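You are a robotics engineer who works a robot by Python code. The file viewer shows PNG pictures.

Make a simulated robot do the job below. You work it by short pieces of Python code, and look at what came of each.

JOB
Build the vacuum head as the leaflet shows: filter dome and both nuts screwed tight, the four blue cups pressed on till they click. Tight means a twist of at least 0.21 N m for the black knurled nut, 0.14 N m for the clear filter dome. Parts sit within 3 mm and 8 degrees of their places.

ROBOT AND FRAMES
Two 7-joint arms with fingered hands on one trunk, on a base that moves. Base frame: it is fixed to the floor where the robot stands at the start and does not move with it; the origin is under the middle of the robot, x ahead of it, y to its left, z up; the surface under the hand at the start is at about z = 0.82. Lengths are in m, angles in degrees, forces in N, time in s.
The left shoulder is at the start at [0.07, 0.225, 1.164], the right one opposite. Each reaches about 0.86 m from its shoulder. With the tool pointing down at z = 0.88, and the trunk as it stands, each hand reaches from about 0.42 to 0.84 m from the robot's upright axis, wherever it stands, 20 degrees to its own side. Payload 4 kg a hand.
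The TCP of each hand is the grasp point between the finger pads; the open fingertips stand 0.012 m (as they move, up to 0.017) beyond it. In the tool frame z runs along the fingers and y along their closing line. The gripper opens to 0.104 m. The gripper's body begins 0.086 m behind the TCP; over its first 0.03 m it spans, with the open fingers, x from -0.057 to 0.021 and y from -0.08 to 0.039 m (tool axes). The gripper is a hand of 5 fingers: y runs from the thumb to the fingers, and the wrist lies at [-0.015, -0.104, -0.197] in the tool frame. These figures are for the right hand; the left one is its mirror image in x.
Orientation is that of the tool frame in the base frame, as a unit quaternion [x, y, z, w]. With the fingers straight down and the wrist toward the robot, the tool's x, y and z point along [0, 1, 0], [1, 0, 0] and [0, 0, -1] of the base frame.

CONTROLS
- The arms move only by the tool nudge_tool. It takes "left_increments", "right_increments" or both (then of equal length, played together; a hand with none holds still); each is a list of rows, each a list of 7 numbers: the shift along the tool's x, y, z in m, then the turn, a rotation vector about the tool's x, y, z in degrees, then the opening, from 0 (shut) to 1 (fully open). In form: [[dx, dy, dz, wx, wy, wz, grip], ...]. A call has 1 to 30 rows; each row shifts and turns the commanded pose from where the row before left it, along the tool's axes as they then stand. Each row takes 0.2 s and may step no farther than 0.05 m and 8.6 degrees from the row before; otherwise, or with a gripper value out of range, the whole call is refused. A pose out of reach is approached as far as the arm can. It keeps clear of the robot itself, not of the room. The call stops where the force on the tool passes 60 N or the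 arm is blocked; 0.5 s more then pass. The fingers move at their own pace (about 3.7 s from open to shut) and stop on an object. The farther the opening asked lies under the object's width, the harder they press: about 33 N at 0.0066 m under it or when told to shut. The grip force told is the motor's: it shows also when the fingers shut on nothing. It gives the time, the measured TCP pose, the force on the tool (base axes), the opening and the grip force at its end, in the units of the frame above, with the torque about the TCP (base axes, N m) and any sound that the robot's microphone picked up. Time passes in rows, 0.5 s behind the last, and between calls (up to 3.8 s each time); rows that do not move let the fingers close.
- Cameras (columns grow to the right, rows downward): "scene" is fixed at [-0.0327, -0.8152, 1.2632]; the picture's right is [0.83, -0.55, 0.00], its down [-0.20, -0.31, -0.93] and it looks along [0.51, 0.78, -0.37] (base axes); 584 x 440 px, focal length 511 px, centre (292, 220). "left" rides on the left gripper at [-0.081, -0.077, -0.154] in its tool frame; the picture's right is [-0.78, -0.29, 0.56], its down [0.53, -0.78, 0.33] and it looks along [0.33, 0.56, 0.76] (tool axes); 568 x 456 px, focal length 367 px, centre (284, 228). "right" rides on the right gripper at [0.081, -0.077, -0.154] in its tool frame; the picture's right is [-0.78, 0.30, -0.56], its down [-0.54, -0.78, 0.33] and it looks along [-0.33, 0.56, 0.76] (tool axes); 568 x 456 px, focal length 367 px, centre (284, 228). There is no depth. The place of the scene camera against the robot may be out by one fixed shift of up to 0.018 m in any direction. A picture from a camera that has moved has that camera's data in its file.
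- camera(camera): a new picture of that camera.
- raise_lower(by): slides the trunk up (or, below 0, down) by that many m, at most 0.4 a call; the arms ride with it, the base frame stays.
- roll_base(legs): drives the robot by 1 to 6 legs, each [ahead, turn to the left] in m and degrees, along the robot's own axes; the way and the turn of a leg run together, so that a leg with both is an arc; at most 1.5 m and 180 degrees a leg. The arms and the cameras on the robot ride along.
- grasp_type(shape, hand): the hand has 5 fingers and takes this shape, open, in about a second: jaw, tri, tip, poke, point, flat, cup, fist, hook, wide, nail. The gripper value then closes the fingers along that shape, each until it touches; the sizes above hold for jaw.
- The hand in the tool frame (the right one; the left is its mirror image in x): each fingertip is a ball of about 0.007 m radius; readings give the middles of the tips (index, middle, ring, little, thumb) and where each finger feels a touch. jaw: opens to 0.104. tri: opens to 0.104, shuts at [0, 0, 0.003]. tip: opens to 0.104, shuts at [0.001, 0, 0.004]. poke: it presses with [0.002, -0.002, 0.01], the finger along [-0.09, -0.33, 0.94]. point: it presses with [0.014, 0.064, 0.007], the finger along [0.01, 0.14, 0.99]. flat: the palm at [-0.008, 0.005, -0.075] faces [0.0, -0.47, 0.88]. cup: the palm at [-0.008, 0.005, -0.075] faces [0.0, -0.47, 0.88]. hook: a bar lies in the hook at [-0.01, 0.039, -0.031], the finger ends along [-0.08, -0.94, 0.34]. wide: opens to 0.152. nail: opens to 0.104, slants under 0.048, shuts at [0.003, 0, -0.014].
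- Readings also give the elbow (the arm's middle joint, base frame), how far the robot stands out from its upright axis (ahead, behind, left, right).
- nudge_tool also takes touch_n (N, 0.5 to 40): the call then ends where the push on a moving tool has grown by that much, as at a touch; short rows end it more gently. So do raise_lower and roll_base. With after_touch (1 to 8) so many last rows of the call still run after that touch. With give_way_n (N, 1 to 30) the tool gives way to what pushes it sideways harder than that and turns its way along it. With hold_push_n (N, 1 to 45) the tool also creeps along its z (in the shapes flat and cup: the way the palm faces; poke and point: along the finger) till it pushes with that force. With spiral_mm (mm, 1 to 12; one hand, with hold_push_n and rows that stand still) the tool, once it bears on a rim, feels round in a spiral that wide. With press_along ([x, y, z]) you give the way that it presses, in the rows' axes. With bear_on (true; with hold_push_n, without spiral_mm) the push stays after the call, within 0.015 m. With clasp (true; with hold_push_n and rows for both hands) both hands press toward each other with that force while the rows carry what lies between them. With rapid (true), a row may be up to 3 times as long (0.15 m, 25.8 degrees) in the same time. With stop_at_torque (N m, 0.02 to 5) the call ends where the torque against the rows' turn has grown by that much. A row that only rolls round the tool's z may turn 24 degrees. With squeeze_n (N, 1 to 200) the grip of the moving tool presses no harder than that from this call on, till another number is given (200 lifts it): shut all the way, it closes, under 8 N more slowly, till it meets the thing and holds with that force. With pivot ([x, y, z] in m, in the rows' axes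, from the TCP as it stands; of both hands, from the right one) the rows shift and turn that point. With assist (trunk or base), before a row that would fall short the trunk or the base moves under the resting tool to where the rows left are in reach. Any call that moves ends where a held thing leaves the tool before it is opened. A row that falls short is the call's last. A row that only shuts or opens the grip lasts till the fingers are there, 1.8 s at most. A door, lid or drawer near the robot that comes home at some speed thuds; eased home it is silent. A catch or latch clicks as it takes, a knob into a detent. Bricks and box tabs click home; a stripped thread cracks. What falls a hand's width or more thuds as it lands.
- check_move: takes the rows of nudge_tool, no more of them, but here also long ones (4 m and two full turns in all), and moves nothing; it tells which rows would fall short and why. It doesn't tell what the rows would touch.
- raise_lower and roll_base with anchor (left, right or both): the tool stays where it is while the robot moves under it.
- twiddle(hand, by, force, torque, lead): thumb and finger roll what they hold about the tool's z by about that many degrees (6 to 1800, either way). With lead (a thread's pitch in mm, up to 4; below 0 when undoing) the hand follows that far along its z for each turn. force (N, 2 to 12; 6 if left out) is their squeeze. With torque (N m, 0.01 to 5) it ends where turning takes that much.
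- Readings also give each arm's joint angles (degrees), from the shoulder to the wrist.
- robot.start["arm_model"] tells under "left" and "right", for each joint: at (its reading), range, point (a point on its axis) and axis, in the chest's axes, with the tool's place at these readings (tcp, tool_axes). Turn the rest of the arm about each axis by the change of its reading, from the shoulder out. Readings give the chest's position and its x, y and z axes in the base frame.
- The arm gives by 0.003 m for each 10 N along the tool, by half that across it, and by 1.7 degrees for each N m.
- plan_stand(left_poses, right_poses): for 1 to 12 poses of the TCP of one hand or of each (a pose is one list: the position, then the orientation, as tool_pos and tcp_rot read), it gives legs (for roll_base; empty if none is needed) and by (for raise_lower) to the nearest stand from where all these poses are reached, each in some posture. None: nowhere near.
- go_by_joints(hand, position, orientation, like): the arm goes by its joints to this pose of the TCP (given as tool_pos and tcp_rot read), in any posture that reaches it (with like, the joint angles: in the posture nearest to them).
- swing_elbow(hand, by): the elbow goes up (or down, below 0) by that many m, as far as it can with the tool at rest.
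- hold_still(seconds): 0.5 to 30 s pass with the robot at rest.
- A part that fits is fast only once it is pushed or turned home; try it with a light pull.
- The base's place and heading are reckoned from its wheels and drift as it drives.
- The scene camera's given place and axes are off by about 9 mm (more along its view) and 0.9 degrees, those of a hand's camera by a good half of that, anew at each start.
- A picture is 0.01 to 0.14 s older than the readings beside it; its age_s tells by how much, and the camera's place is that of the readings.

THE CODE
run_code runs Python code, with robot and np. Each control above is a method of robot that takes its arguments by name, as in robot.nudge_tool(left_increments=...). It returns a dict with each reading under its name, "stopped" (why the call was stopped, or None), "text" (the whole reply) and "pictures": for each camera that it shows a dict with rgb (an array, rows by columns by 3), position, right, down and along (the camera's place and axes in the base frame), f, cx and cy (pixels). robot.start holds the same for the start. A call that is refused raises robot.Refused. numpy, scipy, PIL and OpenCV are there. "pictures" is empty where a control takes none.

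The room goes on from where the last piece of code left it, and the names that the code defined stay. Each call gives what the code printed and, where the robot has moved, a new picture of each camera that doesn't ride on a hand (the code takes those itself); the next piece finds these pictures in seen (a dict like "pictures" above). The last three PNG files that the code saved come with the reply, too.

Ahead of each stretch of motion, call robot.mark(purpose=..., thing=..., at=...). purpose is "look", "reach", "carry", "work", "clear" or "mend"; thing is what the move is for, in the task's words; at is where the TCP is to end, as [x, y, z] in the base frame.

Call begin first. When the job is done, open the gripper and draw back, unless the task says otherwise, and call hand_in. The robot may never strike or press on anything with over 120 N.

Request:
begin()

```text
The code runs in /workdir/runs/start0.
time_s: 0.0
left_tool_pos: [0.6218, 0.0681, 1.1488]
left_tcp_rot: [0.707, 0.707, 0.0, -0.001]
left_force: [-0.3, -0.6, -0.6]
left_wrist_torque: [0.01, -0.03, 0.01]
left_width: 0.1037
left_grasp_force: 0.0
left_shape: jaw
left_fingertips: [[-0.0064, 0.0583, 0.0026], [0.0108, 0.0593, 0.0039], [0.028, 0.0594, -0.0004], [0.0425, 0.0573, -0.0195], [0.0, -0.0604, 0.0019]]
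left_joint angles: [77.6, 5.4, -33.1, 84.0, 27.3, -115.2, 35.9]
left_elbow: [0.3958, 0.2455, 1.1084]
right_tool_pos: [0.4866, -0.3804, 1.1585]
right_tcp_rot: [0.707, 0.708, -0.001, 0.0]
right_force: [0.2, 0.2, 0.4]
right_wrist_torque: [-0.02, -0.02, -0.02]
right_width: 0.1038
right_grasp_force: 0.1
right_shape: jaw
right_fingertips: [[0.0064, 0.0579, 0.0029], [-0.0105, 0.0587, 0.0036], [-0.0282, 0.0588, 0.0002], [-0.0431, 0.0578, -0.0195], [-0.0004, -0.0589, 0.0025]]
right_joint angles: [-2.8, 117.6, 19.0, 109.3, 103.8, -61.4, 29.7]
right_elbow: [0.0966, -0.5162, 1.3239]
trunk travel left (down, up): [-0.659, 0.281]
robot x, y, heading: [0.0016, -0.0038, 0.2]
stands out: [0.697, 0.27, 0.315, 0.593]
chest position: [0.0006, -0.001, 1.1645]
chest axes: [[1.0, 0.0, -0.0002], [0.0, 1.0, 0.0002], [0.0002, -0.0002, 1.0]]
at 0 s; pictures: scene
```

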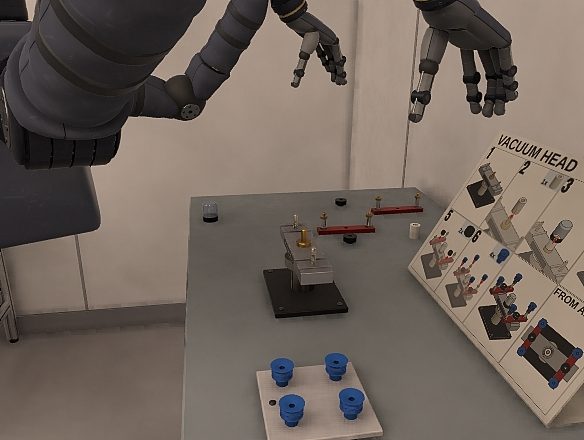

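```python
from PIL import Image
import os, json
print(robot.start.keys())
print(robot.start['pictures'].keys())
def save(p,name,scale=2,crop=None):
    im=Image.fromarray(np.asarray(p['rgb']).astype(np.uint8))
    if crop: im=im.crop(crop)
    im=im.resize((int(im.width*scale),int(im.height*scale)),Image.BICUBIC)
    im.save(name)
P0={}
for c in ['scene','left','right']:
    r=robot.camera(camera=c)
    p=r['pictures'][c]; P0[c]=p
    print(c,{k:v for k,v in p.items() if k!='rgb'})
    save(p,f'{c}0.png',2)
print(r['text'])
print(robot.start['arm_model'])
```

```text
dict_keys(['stopped', 'text', 'time_s', 'left_tool_pos', 'left_tcp_rot', 'left_force', 'left_wrist_torque', 'left_width', 'left_grasp_force', 'left_shape', 'left_fingertips', 'left_joint angles', 'left_elbow', 'right_tool_pos', 'right_tcp_rot', 'right_force', 'right_wrist_torque', 'right_width', 'right_grasp_force', 'right_shape', 'right_fingertips', 'right_joint angles', 'right_elbow', 'trunk travel left (down, up)', 'robot x, y, heading', 'stands out', 'chest position', 'chest axes', 'pictures', 'arm_model'])
dict_keys(['scene', 'right', 'left'])
scene {'position': array([-0.0327, -0.8152,  1.2632]), 'right': array([ 0.8343, -0.5514,  0.    ]), 'down': array([-0.202 , -0.3056, -0.9305]), 'along': array([ 0.513 ,  0.7763, -0.3663]), 'f': 511.4, 'cx': 292.0, 'cy': 220.0, 'age_s': 0.083}
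left {'position': array([ 0.5442, -0.012 ,  1.3023]), 'right': array([-0.2958, -0.7757, -0.5575]), 'down': array([-0.7772,  0.5347, -0.3316]), 'along': array([ 0.5553,  0.3353, -0.7611]), 'f': 367.4, 'cx': 284.0, 'cy': 228.0, 'age_s': 0.057}
right {'position': array([ 0.4092, -0.3003,  1.3126]), 'right': array([ 0.2976, -0.7762,  0.5558]), 'down': array([-0.7777, -0.5348, -0.3305]), 'along': array([ 0.5538, -0.3339, -0.7628]), 'f': 367.4, 'cx': 284.0, 'cy': 228.0, 'age_s': 0.034}
taken
{'left': {'at': [77.64, 5.43, -33.09, 83.97, 27.32, -115.17, 35.9], 'range': [[-66.0, 170.0], [-23.0, 147.0], [-147.0, 147.0], [2.0, 144.0], [-164.0, 164.0], [-115.0, 115.0], [-172.0, 172.0]], 'point': [[0.0698, 0.1552, 0.0001], [0.0698, 0.2252, 0.0], [0.1661, 0.2345, -0.021], [0.3953, 0.2455, -0.0541], [0.4469, 0.1959, 0.0174], [0.5166, 0.0841, 0.182], [0.5497, 0.0841, 0.1381]], 'axis': [[0.0, -1.0, 0.0002], [0.2139, 0.0001, 0.9769], [-0.9725, -0.0945, 0.2129], [-0.0394, -0.8342, -0.5501], [-0.3305, 0.5304, -0.7807], [-0.4678, -0.8105, -0.3526], [-0.6014, -0.0005, 0.799]], 'slides': [False, False, False, False, False, False, False], 'tcp': [0.621, 0.0692, -0.0153], 'tool_axes': [[-0.0009, 1.0, -0.0001], [1.0, 0.0009, -0.0006], [-0.0006, -0.0001, -1.0]]}, 'right': {'at': [-2.78, 117.56, 18.99, 109.28, 103.8, -61.36, 29.67], 'range': [[-66.0, 170.0], [-23.0, 147.0], [-147.0, 147.0], [2.0, 144.0], [-164.0, 164.0], [-115.0, 115.0], [-172.0, 172.0]], 'point': [[0.0698, -0.1548, 0.0001], [0.0698, -0.2248, 0.0001], [0.072, -0.3126, 0.0459], [0.0963, -0.5143, 0.1575], [0.1921, -0.487, 0.1754], [0.3812, -0.3953, 0.1915], [0.4144, -0.3953, 0.1475]], 'axis': [[0.0, -1.0, 0.0002], [-0.9988, 0.0, 0.0484], [0.0224, -0.8865, 0.4622], [-0.2845, 0.4376, 0.853], [0.8973, 0.4349, 0.0762], [0.3957, -0.8687,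 0.298], [0.6019, 0.0003, -0.7985]], 'slides': [False, False, False, False, False, False, False], 'tcp': [0.4857, -0.3802, -0.0058], 'tool_axes': [[-0.0005, 1.0, -0.0001], [1.0, 0.0005, 0.0001], [0.0001, -0.0001, -1.0]]}}
at 0 s; pictures: scene0.png, left0.png, right0.png
```

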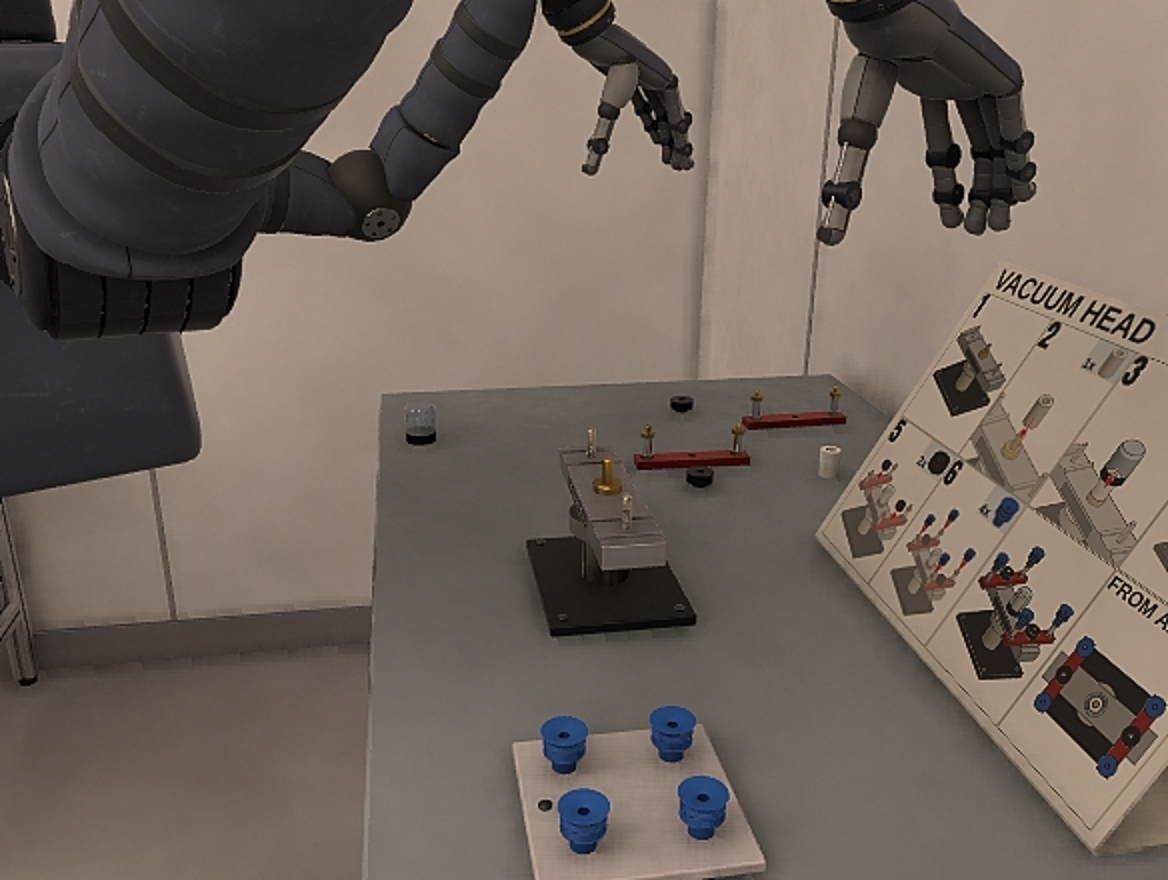

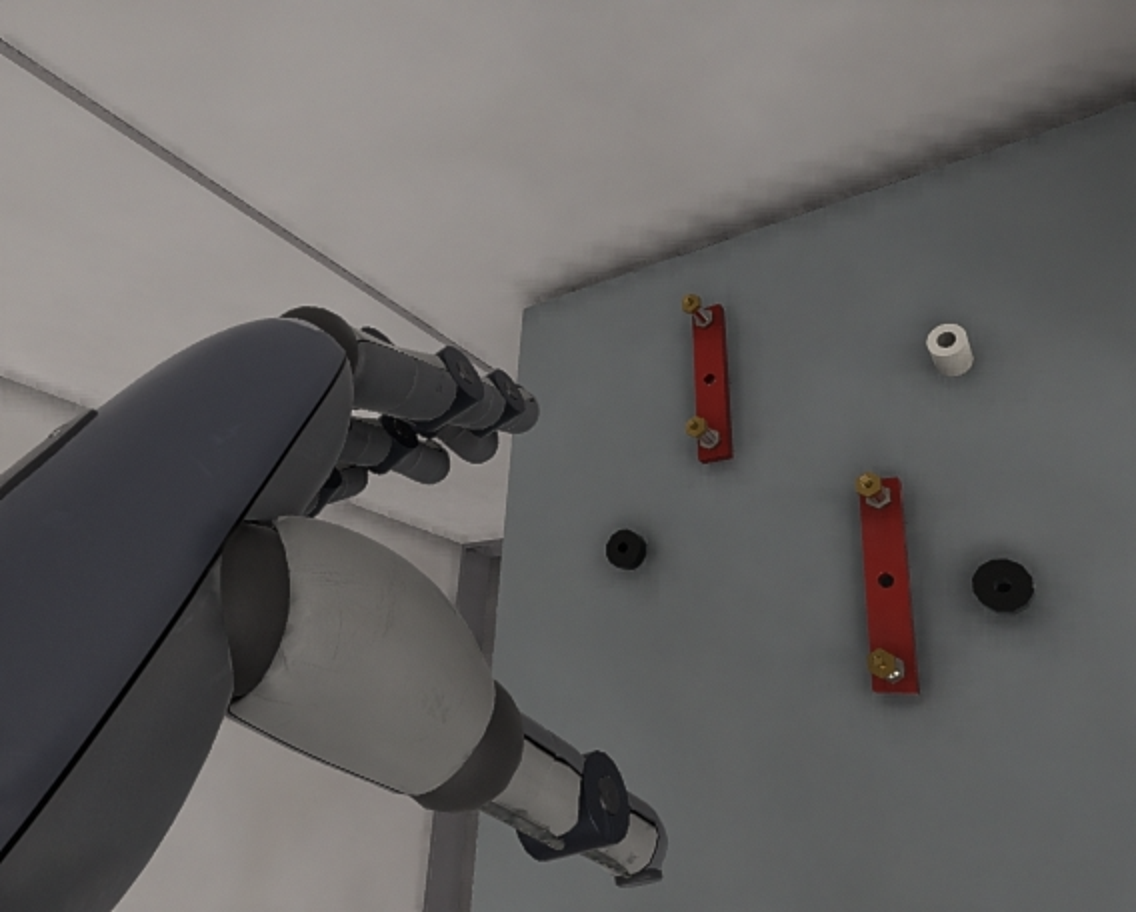

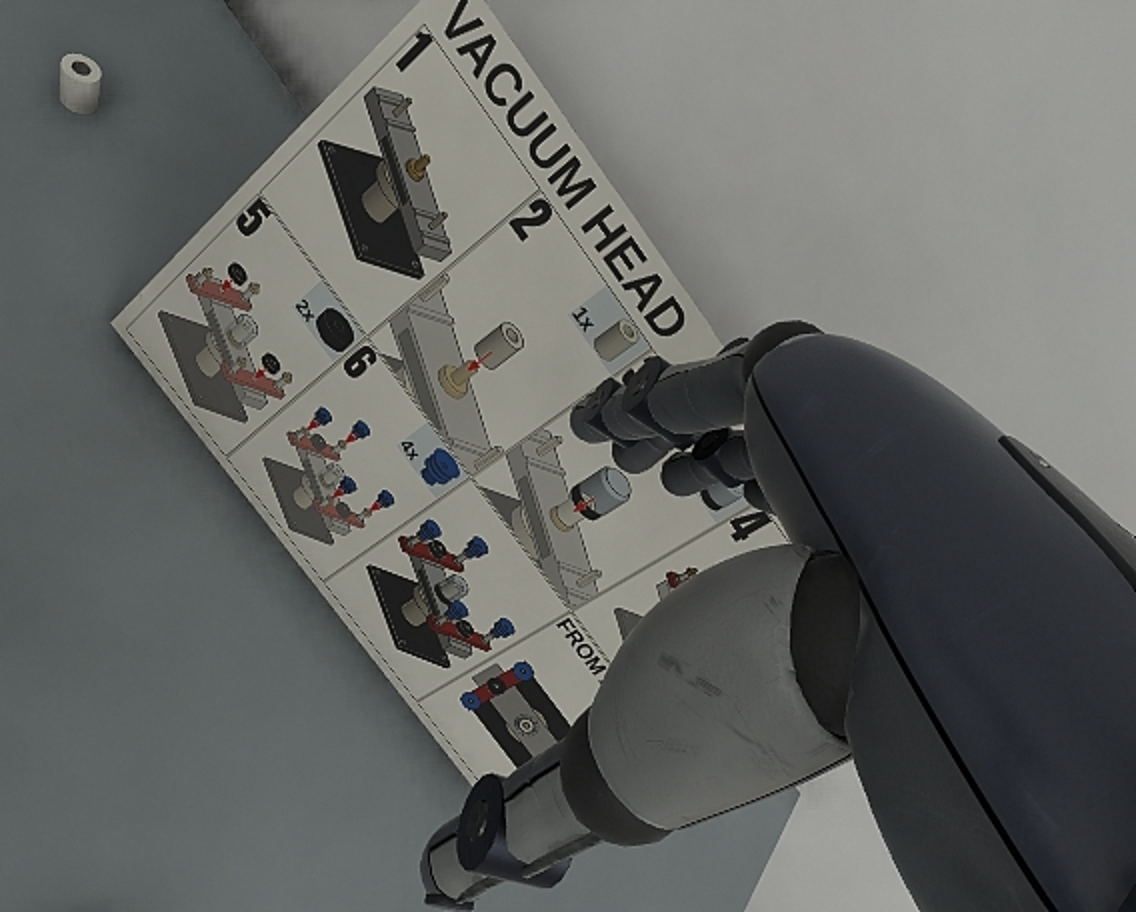

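```python
import cv2
def enh(p,crop,scale,name,gamma=0.7,rot=0):
    im=np.asarray(p['rgb']).astype(np.float32)/255
    x0,y0,x1,y1=crop
    im=im[y0:y1,x0:x1]
    im=cv2.resize(im,None,fx=scale,fy=scale,interpolation=cv2.INTER_CUBIC)
    im=np.clip(im,0,1)**gamma
    im=im/ max(np.percentile(im,99.8),0.3)
    I=Image.fromarray((np.clip(im,0,1)*255).astype(np.uint8))
    if rot: I=I.rotate(rot,expand=True,resample=Image.BICUBIC)
    I.save(name)
enh(P0['right'],(50,0,400,400),3,'a.png',rot=52)
enh(P0['scene'],(400,120,584,440),4,'b.png')
enh(P0['scene'],(190,180,430,330),5,'c.png')
```

```text
at 0 s; pictures: a.png, b.png, c.png
```

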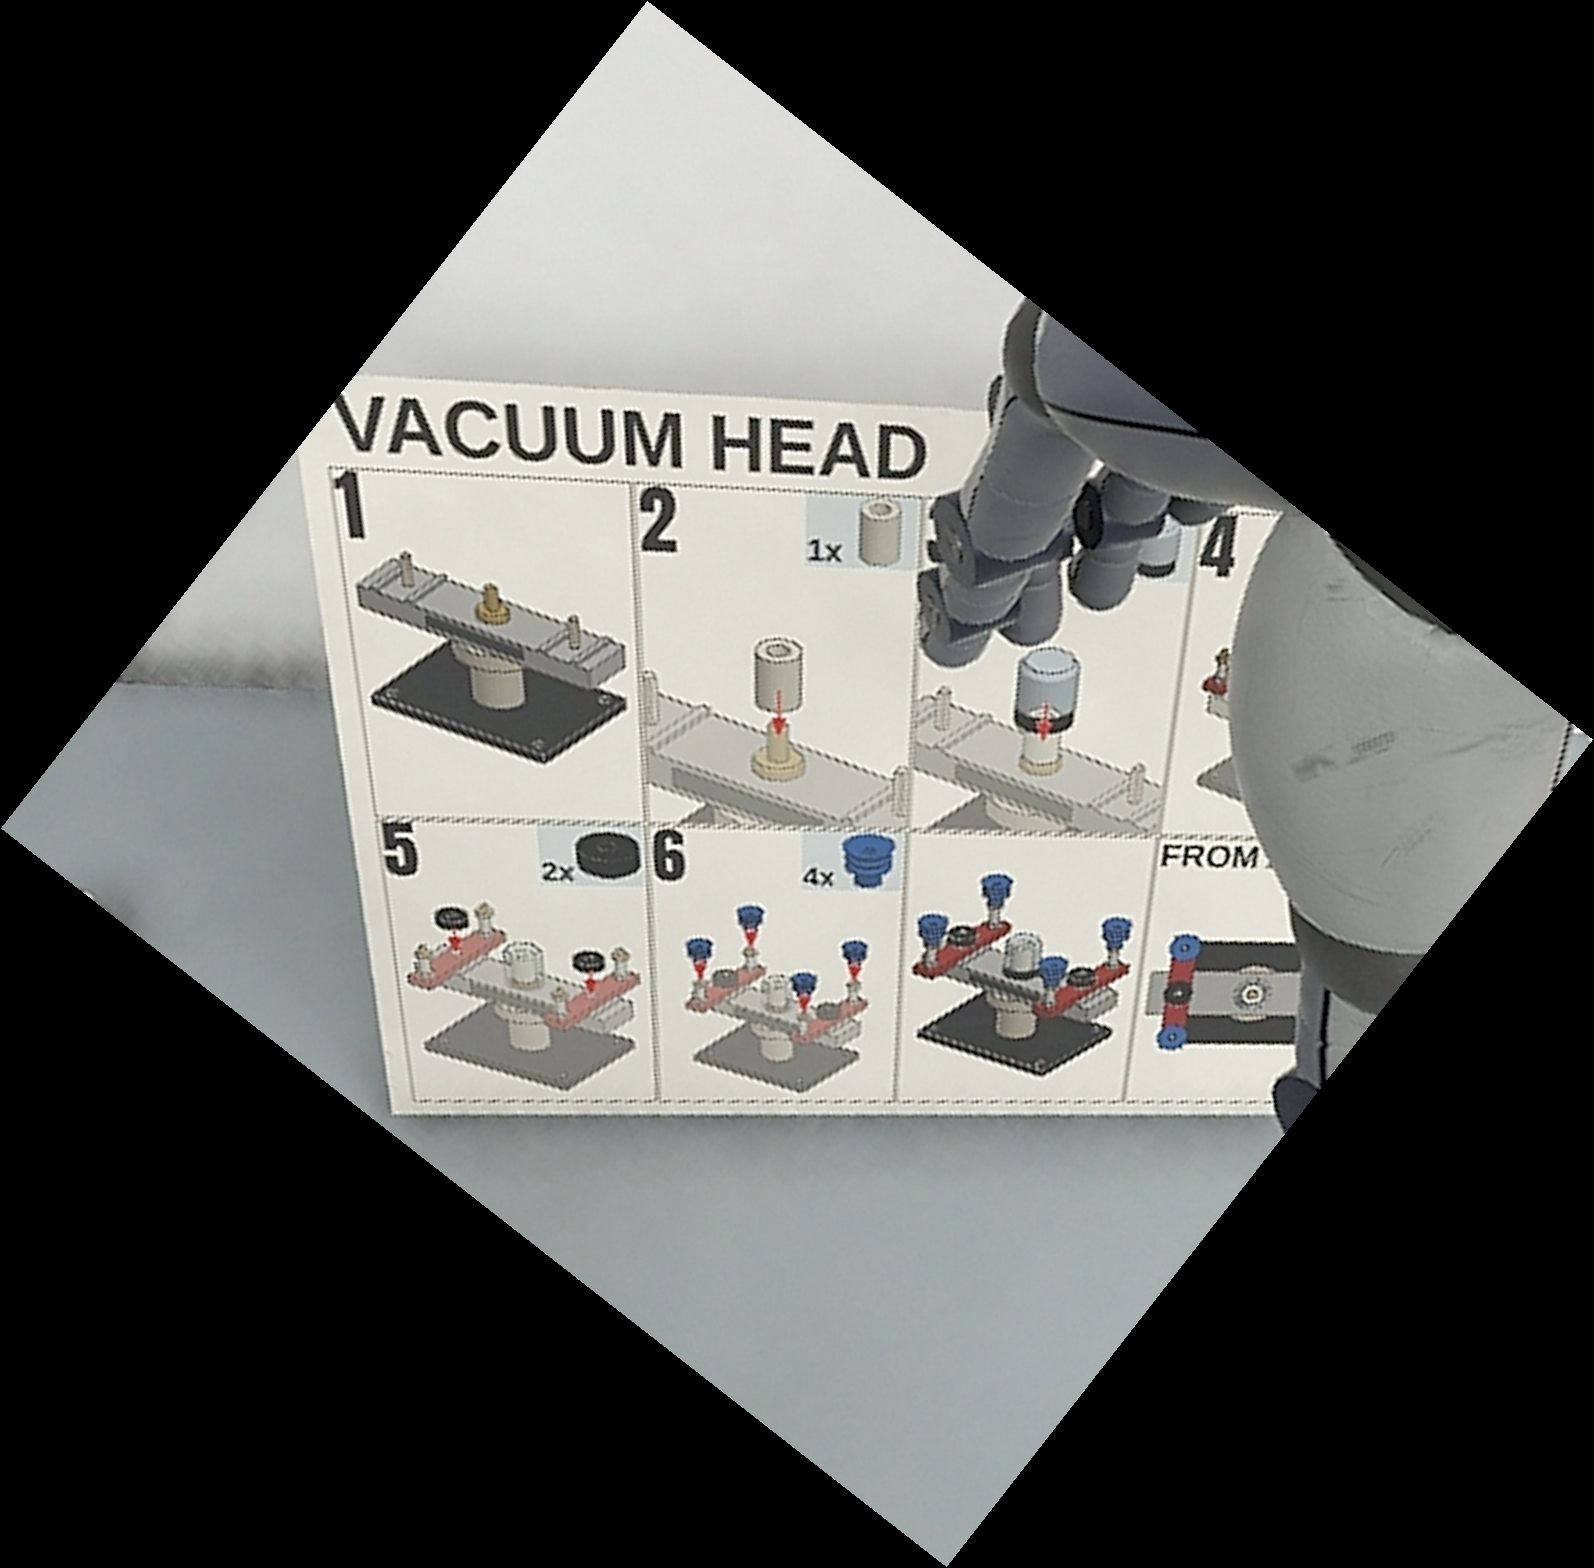

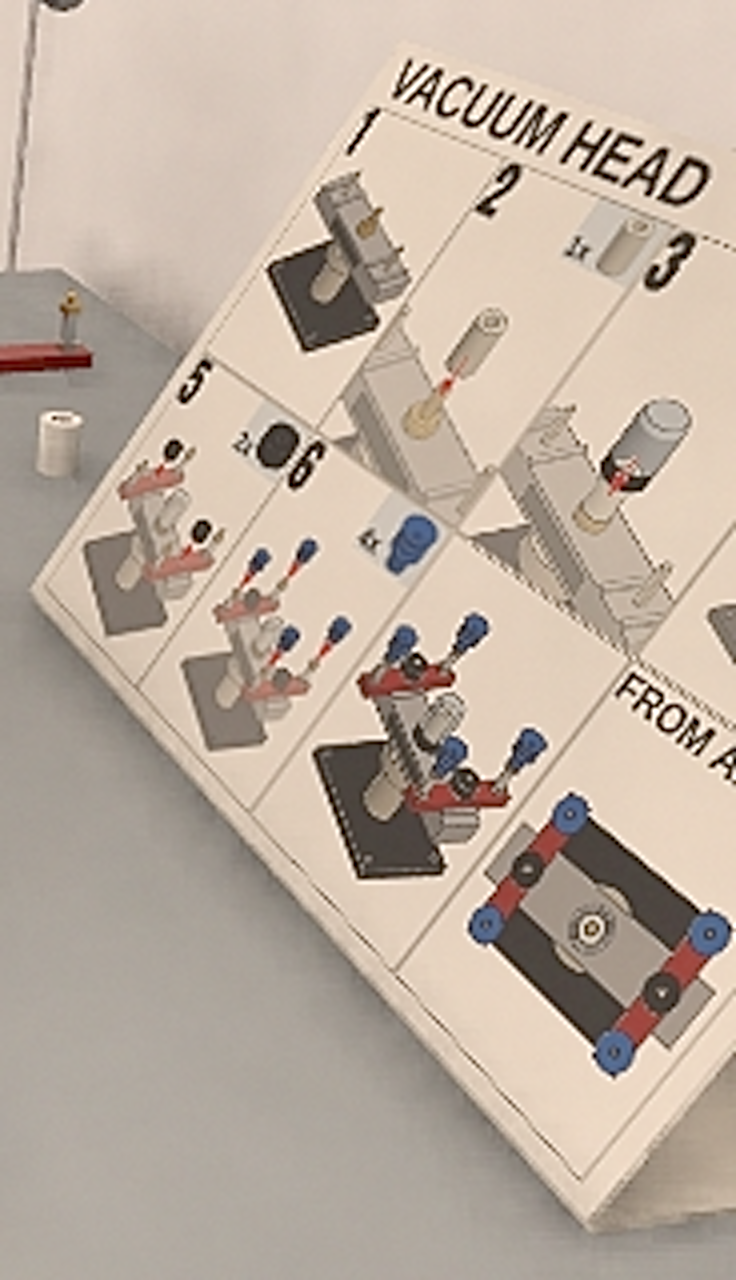

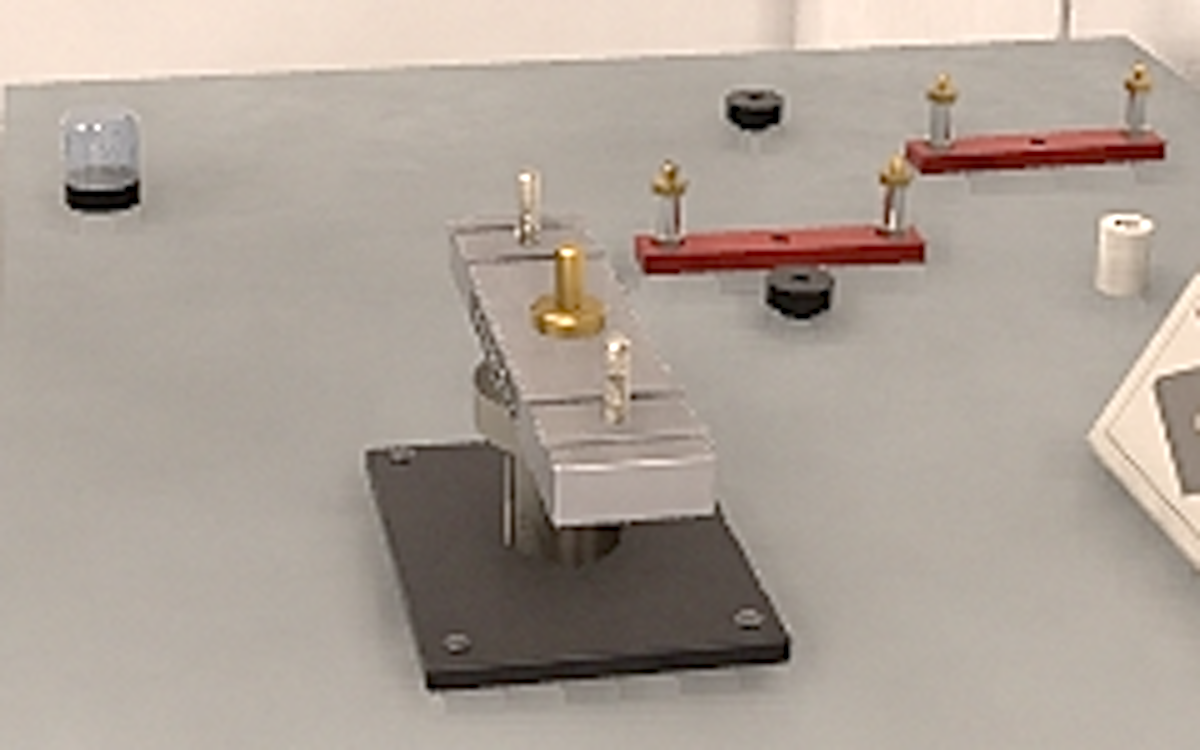

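```python
from PIL import ImageDraw
def grid(p,crop,scale,name,gamma=0.7,step=10,marks=None):
    im=np.asarray(p['rgb']).astype(np.float32)/255
    x0,y0,x1,y1=crop
    im=im[y0:y1,x0:x1]
    im=cv2.resize(im,None,fx=scale,fy=scale,interpolation=cv2.INTER_CUBIC)
    im=np.clip(im,0,1)**gamma
    im=im/ max(np.percentile(im,99.8),0.3)
    I=Image.fromarray((np.clip(im,0,1)*255).astype(np.uint8))
    d=ImageDraw.Draw(I)
    # continuous coords: pixel i spans [i,i+1]
    for x in range((x0//step+1)*step,x1,step):
        X=(x-x0)*scale; d.line([(X,0),(X,8)],fill=(255,255,0)); d.text((X+2,8),str(x),fill=(255,255,0))
        for y in range((y0//step+1)*step,y1,step):
            Y=(y-y0)*scale; d.point([(X,Y),(X+1,Y),(X-1,Y),(X,Y+1),(X,Y-1)],fill=(0,255,0))
    for y in range((y0//step+1)*step,y1,step):
        Y=(y-y0)*scale; d.line([(0,Y),(8,Y)],fill=(255,255,0)); d.text((10,Y-4),str(y),fill=(255,255,0))
    if marks is not None:
        for m in marks:
            m=np.atleast_2d(np.array(m,float))
            pts=[((u-x0)*scale,(v-y0)*scale) for u,v in m]
            if len(pts)==1:
                X,Y=pts[0]; d.line([(X-5,Y),(X+5,Y)],fill=(255,0,255)); d.line([(X,Y-5),(X,Y+5)],fill=(255,0,255))
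            else: d.line(pts,fill=(0,255,255))
    if name: I.save(name)
    return I
def ray(p,u,v):
    d=np.array(p['along'])+np.array(p['right'])*(u-p['cx'])/p['f']+np.array(p['down'])*(v-p['cy'])/p['f']
    return np.array(p['position']),d/np.linalg.norm(d)
def onz(p,u,v,z):
    o,d=ray(p,u,v); return o+d*(z-o[2])/d[2]
def proj(p,X):
    X=np.atleast_2d(X)-p['position']
    z=X@p['along']
    return np.squeeze(np.stack([p['cx']+p['f']*(X@p['right'])/z,p['cy']+p['f']*(X@p['down'])/z],-1))
def tri(obs):
    A=np.zeros((3,3));b=np.zeros(3)
    for p,u,v in obs:
        o,d=ray(p,u,v);M=np.eye(3)-np.outer(d,d);A+=M;b+=M@o
    X=np.linalg.solve(A,b)
    return X,[np.round(proj(p,X)-[u,v],1) for p,u,v in obs]
def avgpic(c,n=6):
    ps=[robot.camera(camera=c)['pictures'][c] for i in range(n)]
    p=dict(ps[-1]); p['rgb']=np.mean([np.asarray(q['rgb']).astype(np.float32) for q in ps],0)
    return p,ps
p,ps=avgpic('scene',3)
print(np.std(np.asarray(ps[0]['rgb']).astype(float)-ps[1]['rgb']))
grid(P0['scene'],(300,185,430,255),10,'a.png')
grid(P0['scene'],(250,205,360,325),9,'b.png')
grid(P0['left'],(290,135,530,360),5,'c.png')
```

```text
1.0815174411555704
at 0 s; pictures: a.png, b.png, c.png
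```

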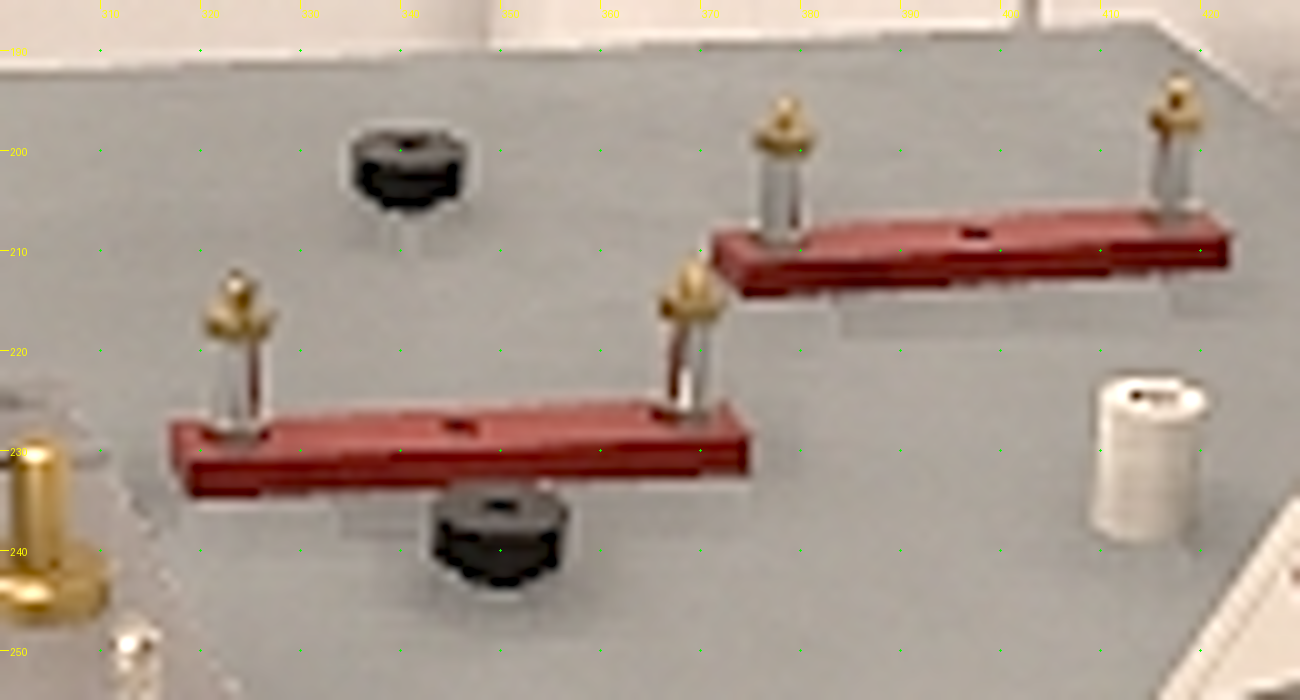

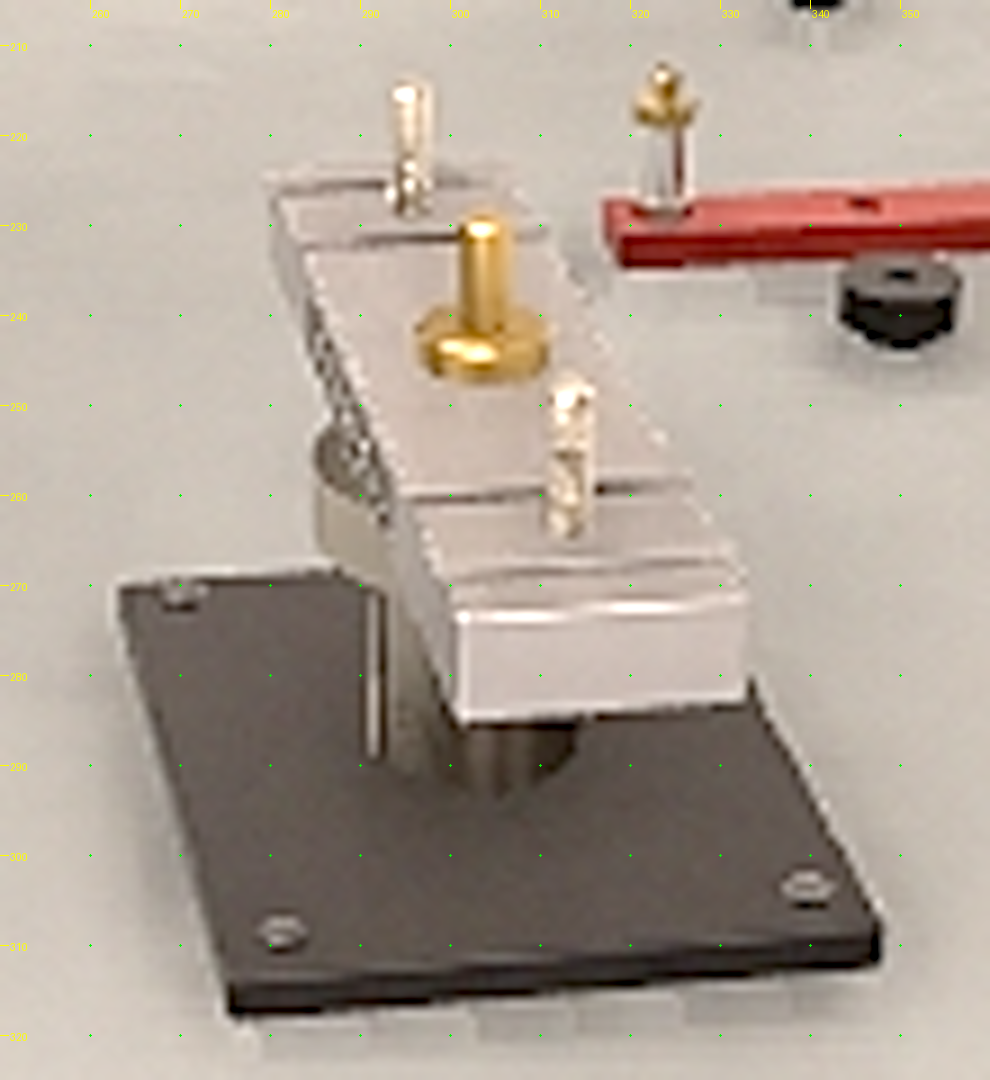

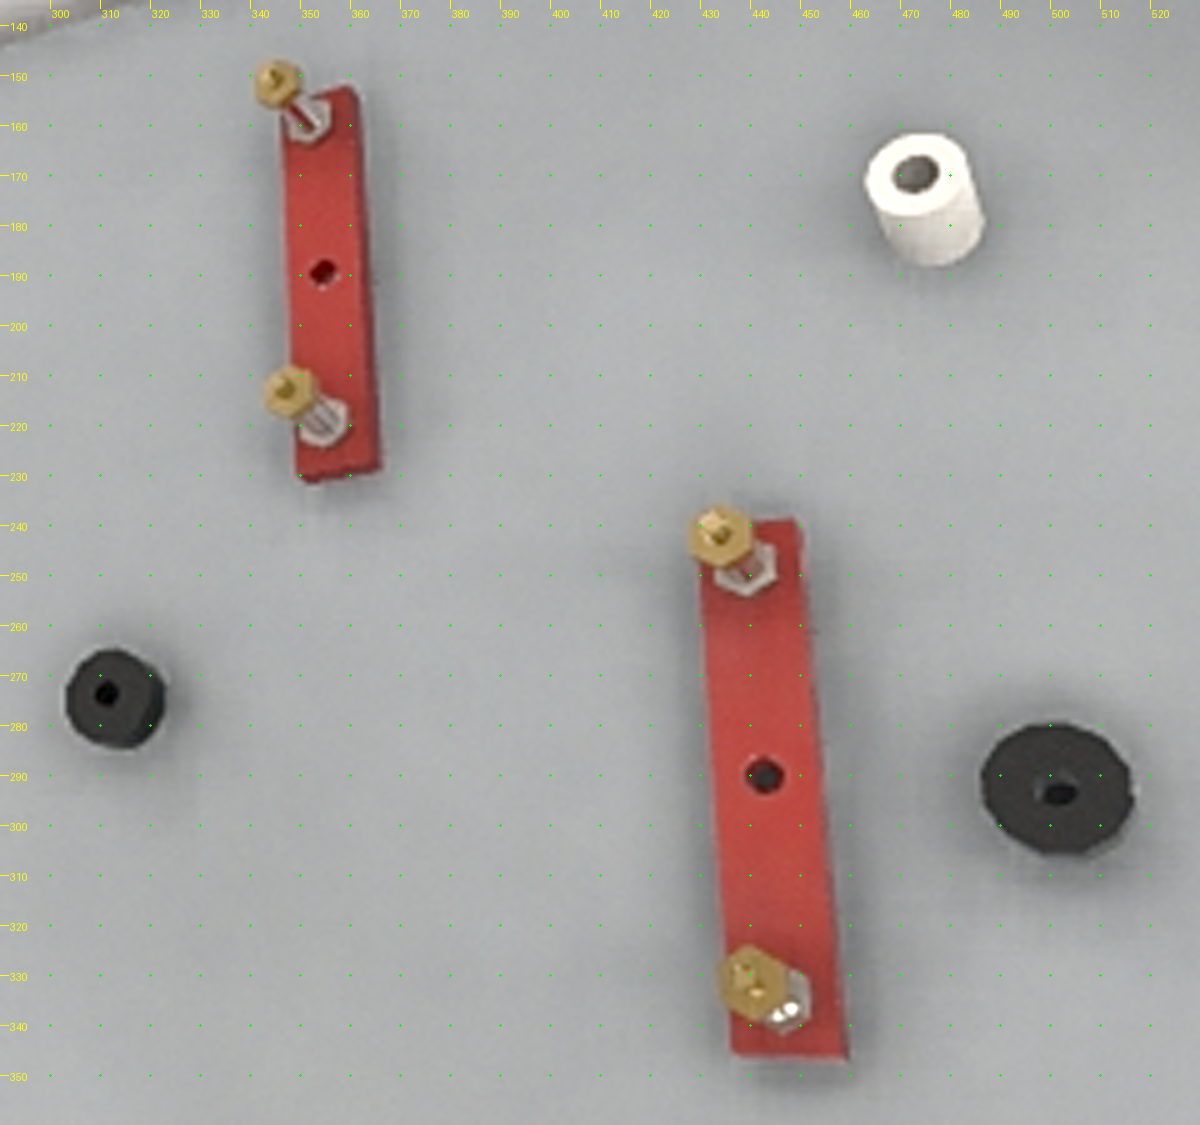

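```python
S,L,Rr=P0['scene'],P0['left'],P0['right']
np.set_printoptions(precision=4,suppress=True,linewidth=160)
grid(Rr,(20,15,70,70),14,'a.png')
grid(S,(250,345,390,440),8,'b.png')
grid(S,(185,190,235,235),16,'c.png')
pts={
'filter_top':[(S,415.2,224.6),(L,473.1,169.7),(Rr,40.3,33.8)],
'nutA_top':[(S,350.1,235.6),(L,501.2,292.3)],
'nutB_top':[(S,340.9,199.5),(L,311.4,273.7)],
'barA_hole':[(S,345.9,227.6),(L,442.9,290.0)],
'barB_hole':[(S,397.5,208.3),(L,354.6,189.2)],
'barA_tip1':[(S,323.7,212.2),(L,438.8,328.8)],
'barA_tip2':[(S,369.5,210.8),(L,432.6,239.5)],
'barB_tip1':[(S,378.7,194.7),(L,346,211)],
'barB_tip2':[(S,417.9,192.6),(L,344,149.5)],
'corner':[(S,415.5,187.3),(L,262,154.5)],
}
for k,o in pts.items(): print(k,*tri(o))
for n,(u,v,z) in {'plate fl':(275.5,318,.82),'plate fr':(347.8,311.7,.82),'plate bl':(263,270,.828),'dome':(210.5,220,.82),'table c':(191,197,.82),'table e':(182,440,.82),'leaf1':(407.5,268,.82),'leaf2':(547,428,.82)}.items(): print(n,onz(S,u,v,z))
```

```text
filter_top [ 0.7887 -0.0766  0.8362] [array([ 0.3, -2.1]), array([-2.9,  3.4]), array([4. , 4.7])]
nutA_top [ 0.6456 -0.0235  0.8194] [array([ 0.7, -0.1]), array([-0.1,  1.4])]
nutB_top [0.7931 0.1893 0.8138] [array([ 1.6, -0.3]), array([-0.3,  2.8])]
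barA_hole [0.6794 0.031  0.8121] [array([ 1. , -0.2]), array([-0.1,  1.9])]
barB_hole [0.8826 0.0671 0.8093] [array([ 1.8, -0.8]), array([0.1, 3.1])]
barA_tip1 [0.6317 0.0538 0.8529] [array([ 1.3, -0.1]), array([-0.2,  2.7])]
barA_tip2 [0.7277 0.0068 0.8517] [array([ 1.1, -0.3]), array([-0.1,  2.2])]
barB_tip1 [0.8316 0.0868 0.8498] [array([ 1.6, -0.6]), array([-0.,  3.])]
barB_tip2 [0.928  0.0447 0.8504] [array([ 1.7, -0.9]), array([0.2, 3.2])]
corner [1.0923 0.2008 0.7954] [array([ 2.4, -1.4]), array([0.5, 4. ])]
plate fl [ 0.3314 -0.2166  0.82  ]
plate fr [ 0.4393 -0.2654  0.82  ]
plate bl [ 0.3917 -0.0751  0.828 ]
dome [0.4271 0.2304 0.82  ]
table c [0.4554 0.4128 0.82  ]
table e [ 0.1099 -0.3738  0.82  ]
leaf1 [ 0.6341 -0.2065  0.82  ]
leaf2 [ 0.4713 -0.5908  0.82  ]
at 0 s; pictures: a.png, b.png, c.png
```

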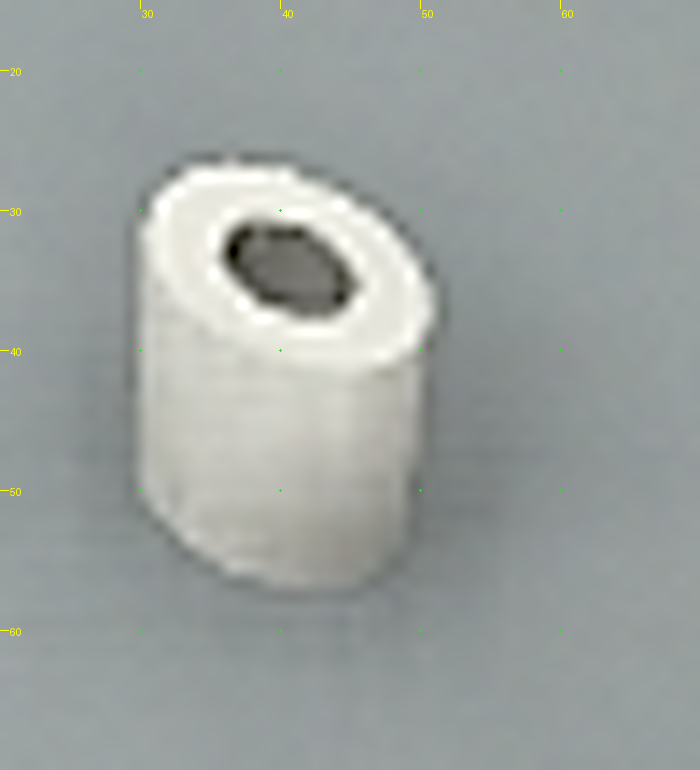

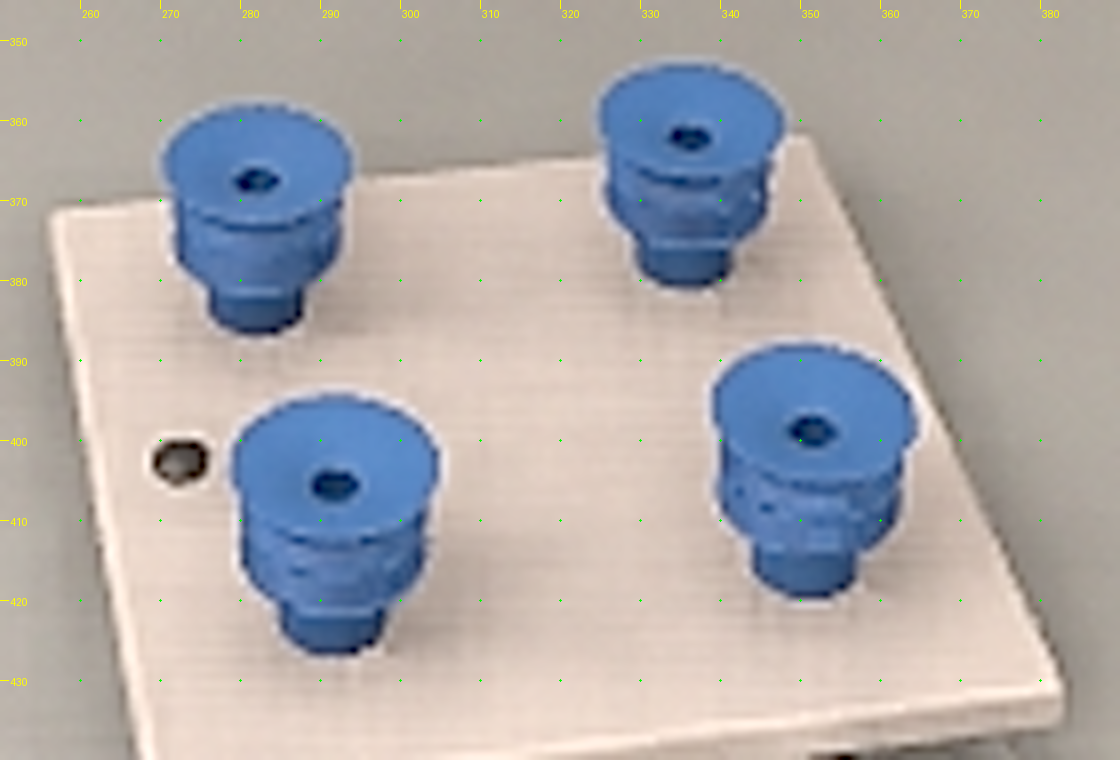

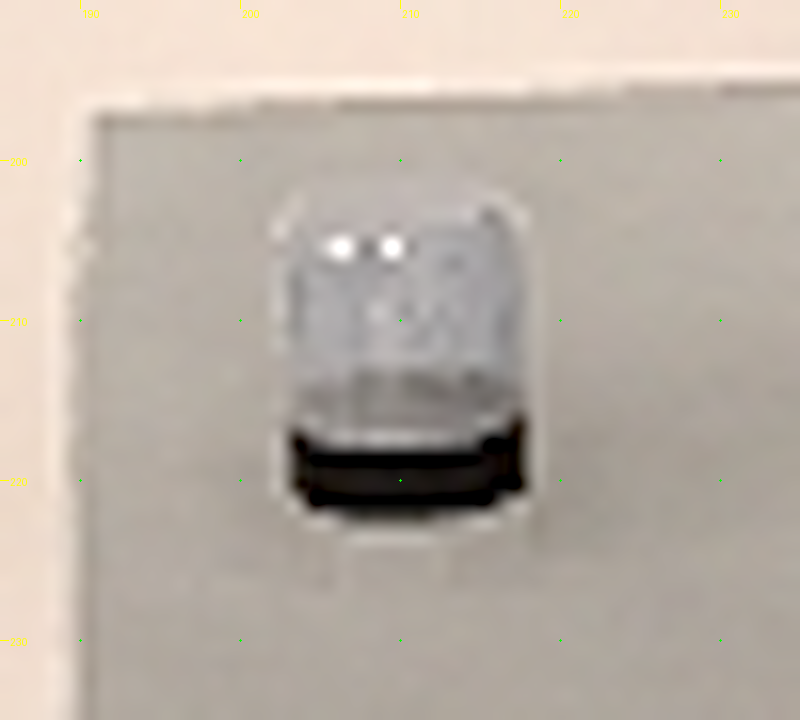

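```python
from scipy.spatial.transform import Rotation as Rot
from scipy.optimize import least_squares
AM=robot.start['arm_model']
def fk(hand,q,allpts=False):
    m=AM[hand]; R=np.eye(3); t=np.zeros(3); pts=[]; axs=[]
    for i in range(7):
        a=np.array(m['axis'][i]);a=a/np.linalg.norm(a); p=np.array(m['point'][i])
        pts.append(R@p+t); axs.append(R@a)
        th=np.radians(q[i]-m['at'][i]); K=np.array([[0,-a[2],a[1]],[a[2],0,-a[0]],[-a[1],a[0],0]])
        Ri=np.eye(3)+np.sin(th)*K+(1-np.cos(th))*K@K
        t=R@(p-Ri@p)+t; R=R@Ri
    pos=R@np.array(m['tcp'])+t; Rt=R@np.array(m['tool_axes']).T
    return (pos,Rt,np.array(pts),np.array(axs)) if allpts else (pos,Rt)
def Rdown(yaw):
    # yaw: direction of tool y (thumb->fingers) in base frame
    c,s=np.cos(np.radians(yaw)),np.sin(np.radians(yaw))
    y=np.array([c,s,0]);z=np.array([0,0,-1.]);return np.stack([np.cross(y,z),y,z],1)
def ik(hand,pos,R,chest=np.array([0,0,1.1645]),head=0,q0=None,tries=4,margin=3):
    Rh=Rot.from_euler('z',head,degrees=True).as_matrix()
    pos=Rh.T@(np.array(pos)-chest); R=Rh.T@R
    rg=np.array(AM[hand]['range']); lo,hi=rg[:,0]+margin,rg[:,1]-margin
    best=None; rng=np.random.default_rng(0)
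    for k in range(tries):
        q=np.clip(np.array(q0 if q0 is not None else AM[hand]['at'],float),lo,hi) if k==0 else rng.uniform(lo,hi)*0.6+0.4*(lo+hi)/2
        for it in range(80):
            p,Rt,pts,axs=fk(hand,q,True)
            e=np.r_[pos-p,0.3*Rot.from_matrix(R@Rt.T).as_rotvec()]
            n=np.linalg.norm(e)
            if n<2e-4: break
            J=np.r_[np.cross(axs,p-pts).T,0.3*axs.T]
            for _ in range(3):
                dq=np.degrees(J.T@np.linalg.solve(J@J.T+2e-4*np.eye(6),e))
                blk=((q<=lo+1e-6)&(dq<0))|((q>=hi-1e-6)&(dq>0))
                if not blk.any(): break
                J[:,blk]=0
            dq*=min(1,15/np.abs(dq).max()) if np.abs(dq).max()>0 else 1
            q=np.clip(q+dq,lo,hi)
        if best is None or n<best[0]: best=(n,q)
        if n<1e-3: break
    return best
T={'filter':[0.785,-0.08,0.84],'dome':[0.43,0.23,0.85],'barA':[0.675,0.03,0.83],'barB':[0.875,0.06,0.83],'nutA':[0.643,-0.025,0.83],'nutB':[0.787,0.18,0.83],
'centre':[0.415,-0.17,0.93],'studL':[0.445,-0.10,0.91],'studR':[0.385,-0.24,0.91],'cups':[0.26,-0.39,0.85]}
for h in ['left','right']:
    for k,v in T.items():
        print(h,k.ljust(7),' '.join((f'{y:4d}' if ik(h,v,Rdown(y),tries=3)[0]<1e-3 else '   .') for y in range(-135,136,15)))
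```

```text
left filter     .    .    .    .    .    .    .    .    .    .    .    .    .    .    .    .    .    .    .
left dome    -135 -120 -105  -90  -75  -60  -45  -30  -15    0   15   30   45   60   75   90    .    .    .
left barA       .    .    .  -90  -75  -60  -45  -30  -15    0   15   30   45   60    .    .    .    .    .
left barB       .    .    .    .    .    .    .    .    .    .    .    .    .    .    .    .    .    .    .
left nutA       .    .    .  -90  -75  -60  -45  -30  -15    0   15   30   45   60    .    .    .    .    .
left nutB       .    .    .    .    .    .    .    .  -15    0   15   30    .    .    .    .    .    .    .
left centre  -135 -120 -105  -90  -75  -60  -45  -30  -15    0   15   30    .    .    .    .    .    .    .
left studL   -135 -120 -105  -90  -75  -60  -45  -30  -15    0   15   30   45   60   75    .    .    .    .
left studR   -135 -120 -105  -90  -75  -60  -45  -30  -15    .    .    .    .    .    .    .    .    .    .
left cups       .    .    .    .    .    .    .    .    .    .    .    .    .    .    .    .    .    .    .
right filter     .    .    .    .    .    .    .    .    .    0   15    .    .    .    .    .    .    .    .
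right dome       .    .    .    .    .    .    .    .    .    0   15   30   45   60   75   90    .    .  135
right barA       .    .    .    .    .    .  -45  -30  -15    0   15   30   45   60   75    .    .    .    .
right barB       .    .    .    .    .    .    .    .    .    .    .    .    .    .    .    .    .    .    .
right nutA       .    .    .    .    .  -60  -45  -30  -15    0   15   30   45   60   75   90  105    .    .
right nutB       .    .    .    .    .    .    .    .    .    .    .    .    .    .    .    .    .    .    .
right centre     .    .    .    .    .    .    .    .  -15    .   15   30   45   60   75   90  105  120  135
right studL      .    .    .    .    .    .    .  -30  -15    0   15   30   45   60   75   90  105  120  135
right studR      .    .    .    .    .  -60    .    .    .    .    .   30   45   60   75   90  105  120  135
right cups       .    .    .    .    .    .    .    .    .    .   15   30   45   60   75   90  105  120  135
at 0 s; pictures: none, as the robot has not moved
```

```python
import time
def pose(p,yaw): return [float(x) for x in list(p)+list(Rot.from_matrix(Rdown(yaw)).as_quat())]
def ps(**k):
    t=time.time()
    try:
        r=robot.plan_stand(**k); print(r['text'], round(time.time()-t,1))
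    except robot.Refused as e: print('refused',e)
ps(right_poses=[pose(T['barB'],66)])
ps(left_poses=[pose(T['barB'],66)])
ps(left_poses=[pose(T['barB'],-114)])
ps(left_poses=[pose(T['barB'],-114),pose(T['studL'],-114),pose(T['studR'],-114),pose(T['filter'],-40),pose(T['centre'],-60),pose(T['dome'],-60),pose(T['nutB'],-40)])
ps(right_poses=[pose(T['barB'],66),pose(T['studL'],66),pose(T['studR'],66),pose(T['filter'],30),pose(T['centre'],45),pose(T['dome'],60),pose(T['nutB'],45),pose(T['cups'],30)])
```

```text
legs: [[0.0, 14.0], [0.3092, 0.0], [0.0, -14.0]]
by: 0.0 0.2
legs: [[0.0, -18.4], [0.2372, 0.0], [0.0, 3.4]]
by: 0.0 0.2
legs: [[0.3, 0.0], [0.0, -30.0]]
by: 0.0 0.2
legs: [[0.0, 18.4], [0.2372, 0.0], [0.0, -48.4]]
by: 0.1 0.2
legs: [[0.0, 45.0], [0.3182, 0.0], [0.0, -45.0]]
by: 0.1 0.1
at 0 s; pictures: scene
```

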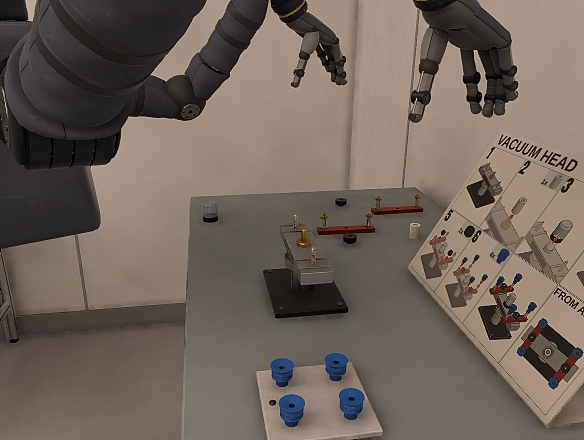

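```python
n_=np.array([0.914,-0.407,0]);t_=np.array([0.407,0.914,0])
for d in [0.9,1.0,1.1,1.2,1.4]:
    print(d,end=' '); ps(left_poses=[pose(n_*d+t_*0.2+[0,0,0.9],-24)])
```

```text
0.9 legs: [[0.0, -33.7], [0.2704, 0.0], [0.0, 18.7]]
by: 0.0 0.2
1.0 legs: [[0.225, 0.0], [0.0, -60.0]]
by: 0.0 0.2
1.1 legs: [[0.0, -18.4], [0.2372, 0.0], [0.0, -41.6]]
by: 0.0 0.2
1.2 legs: None
by: None 0.2
1.4 legs: None
by: None 0.1
at 0 s; pictures: scene
```

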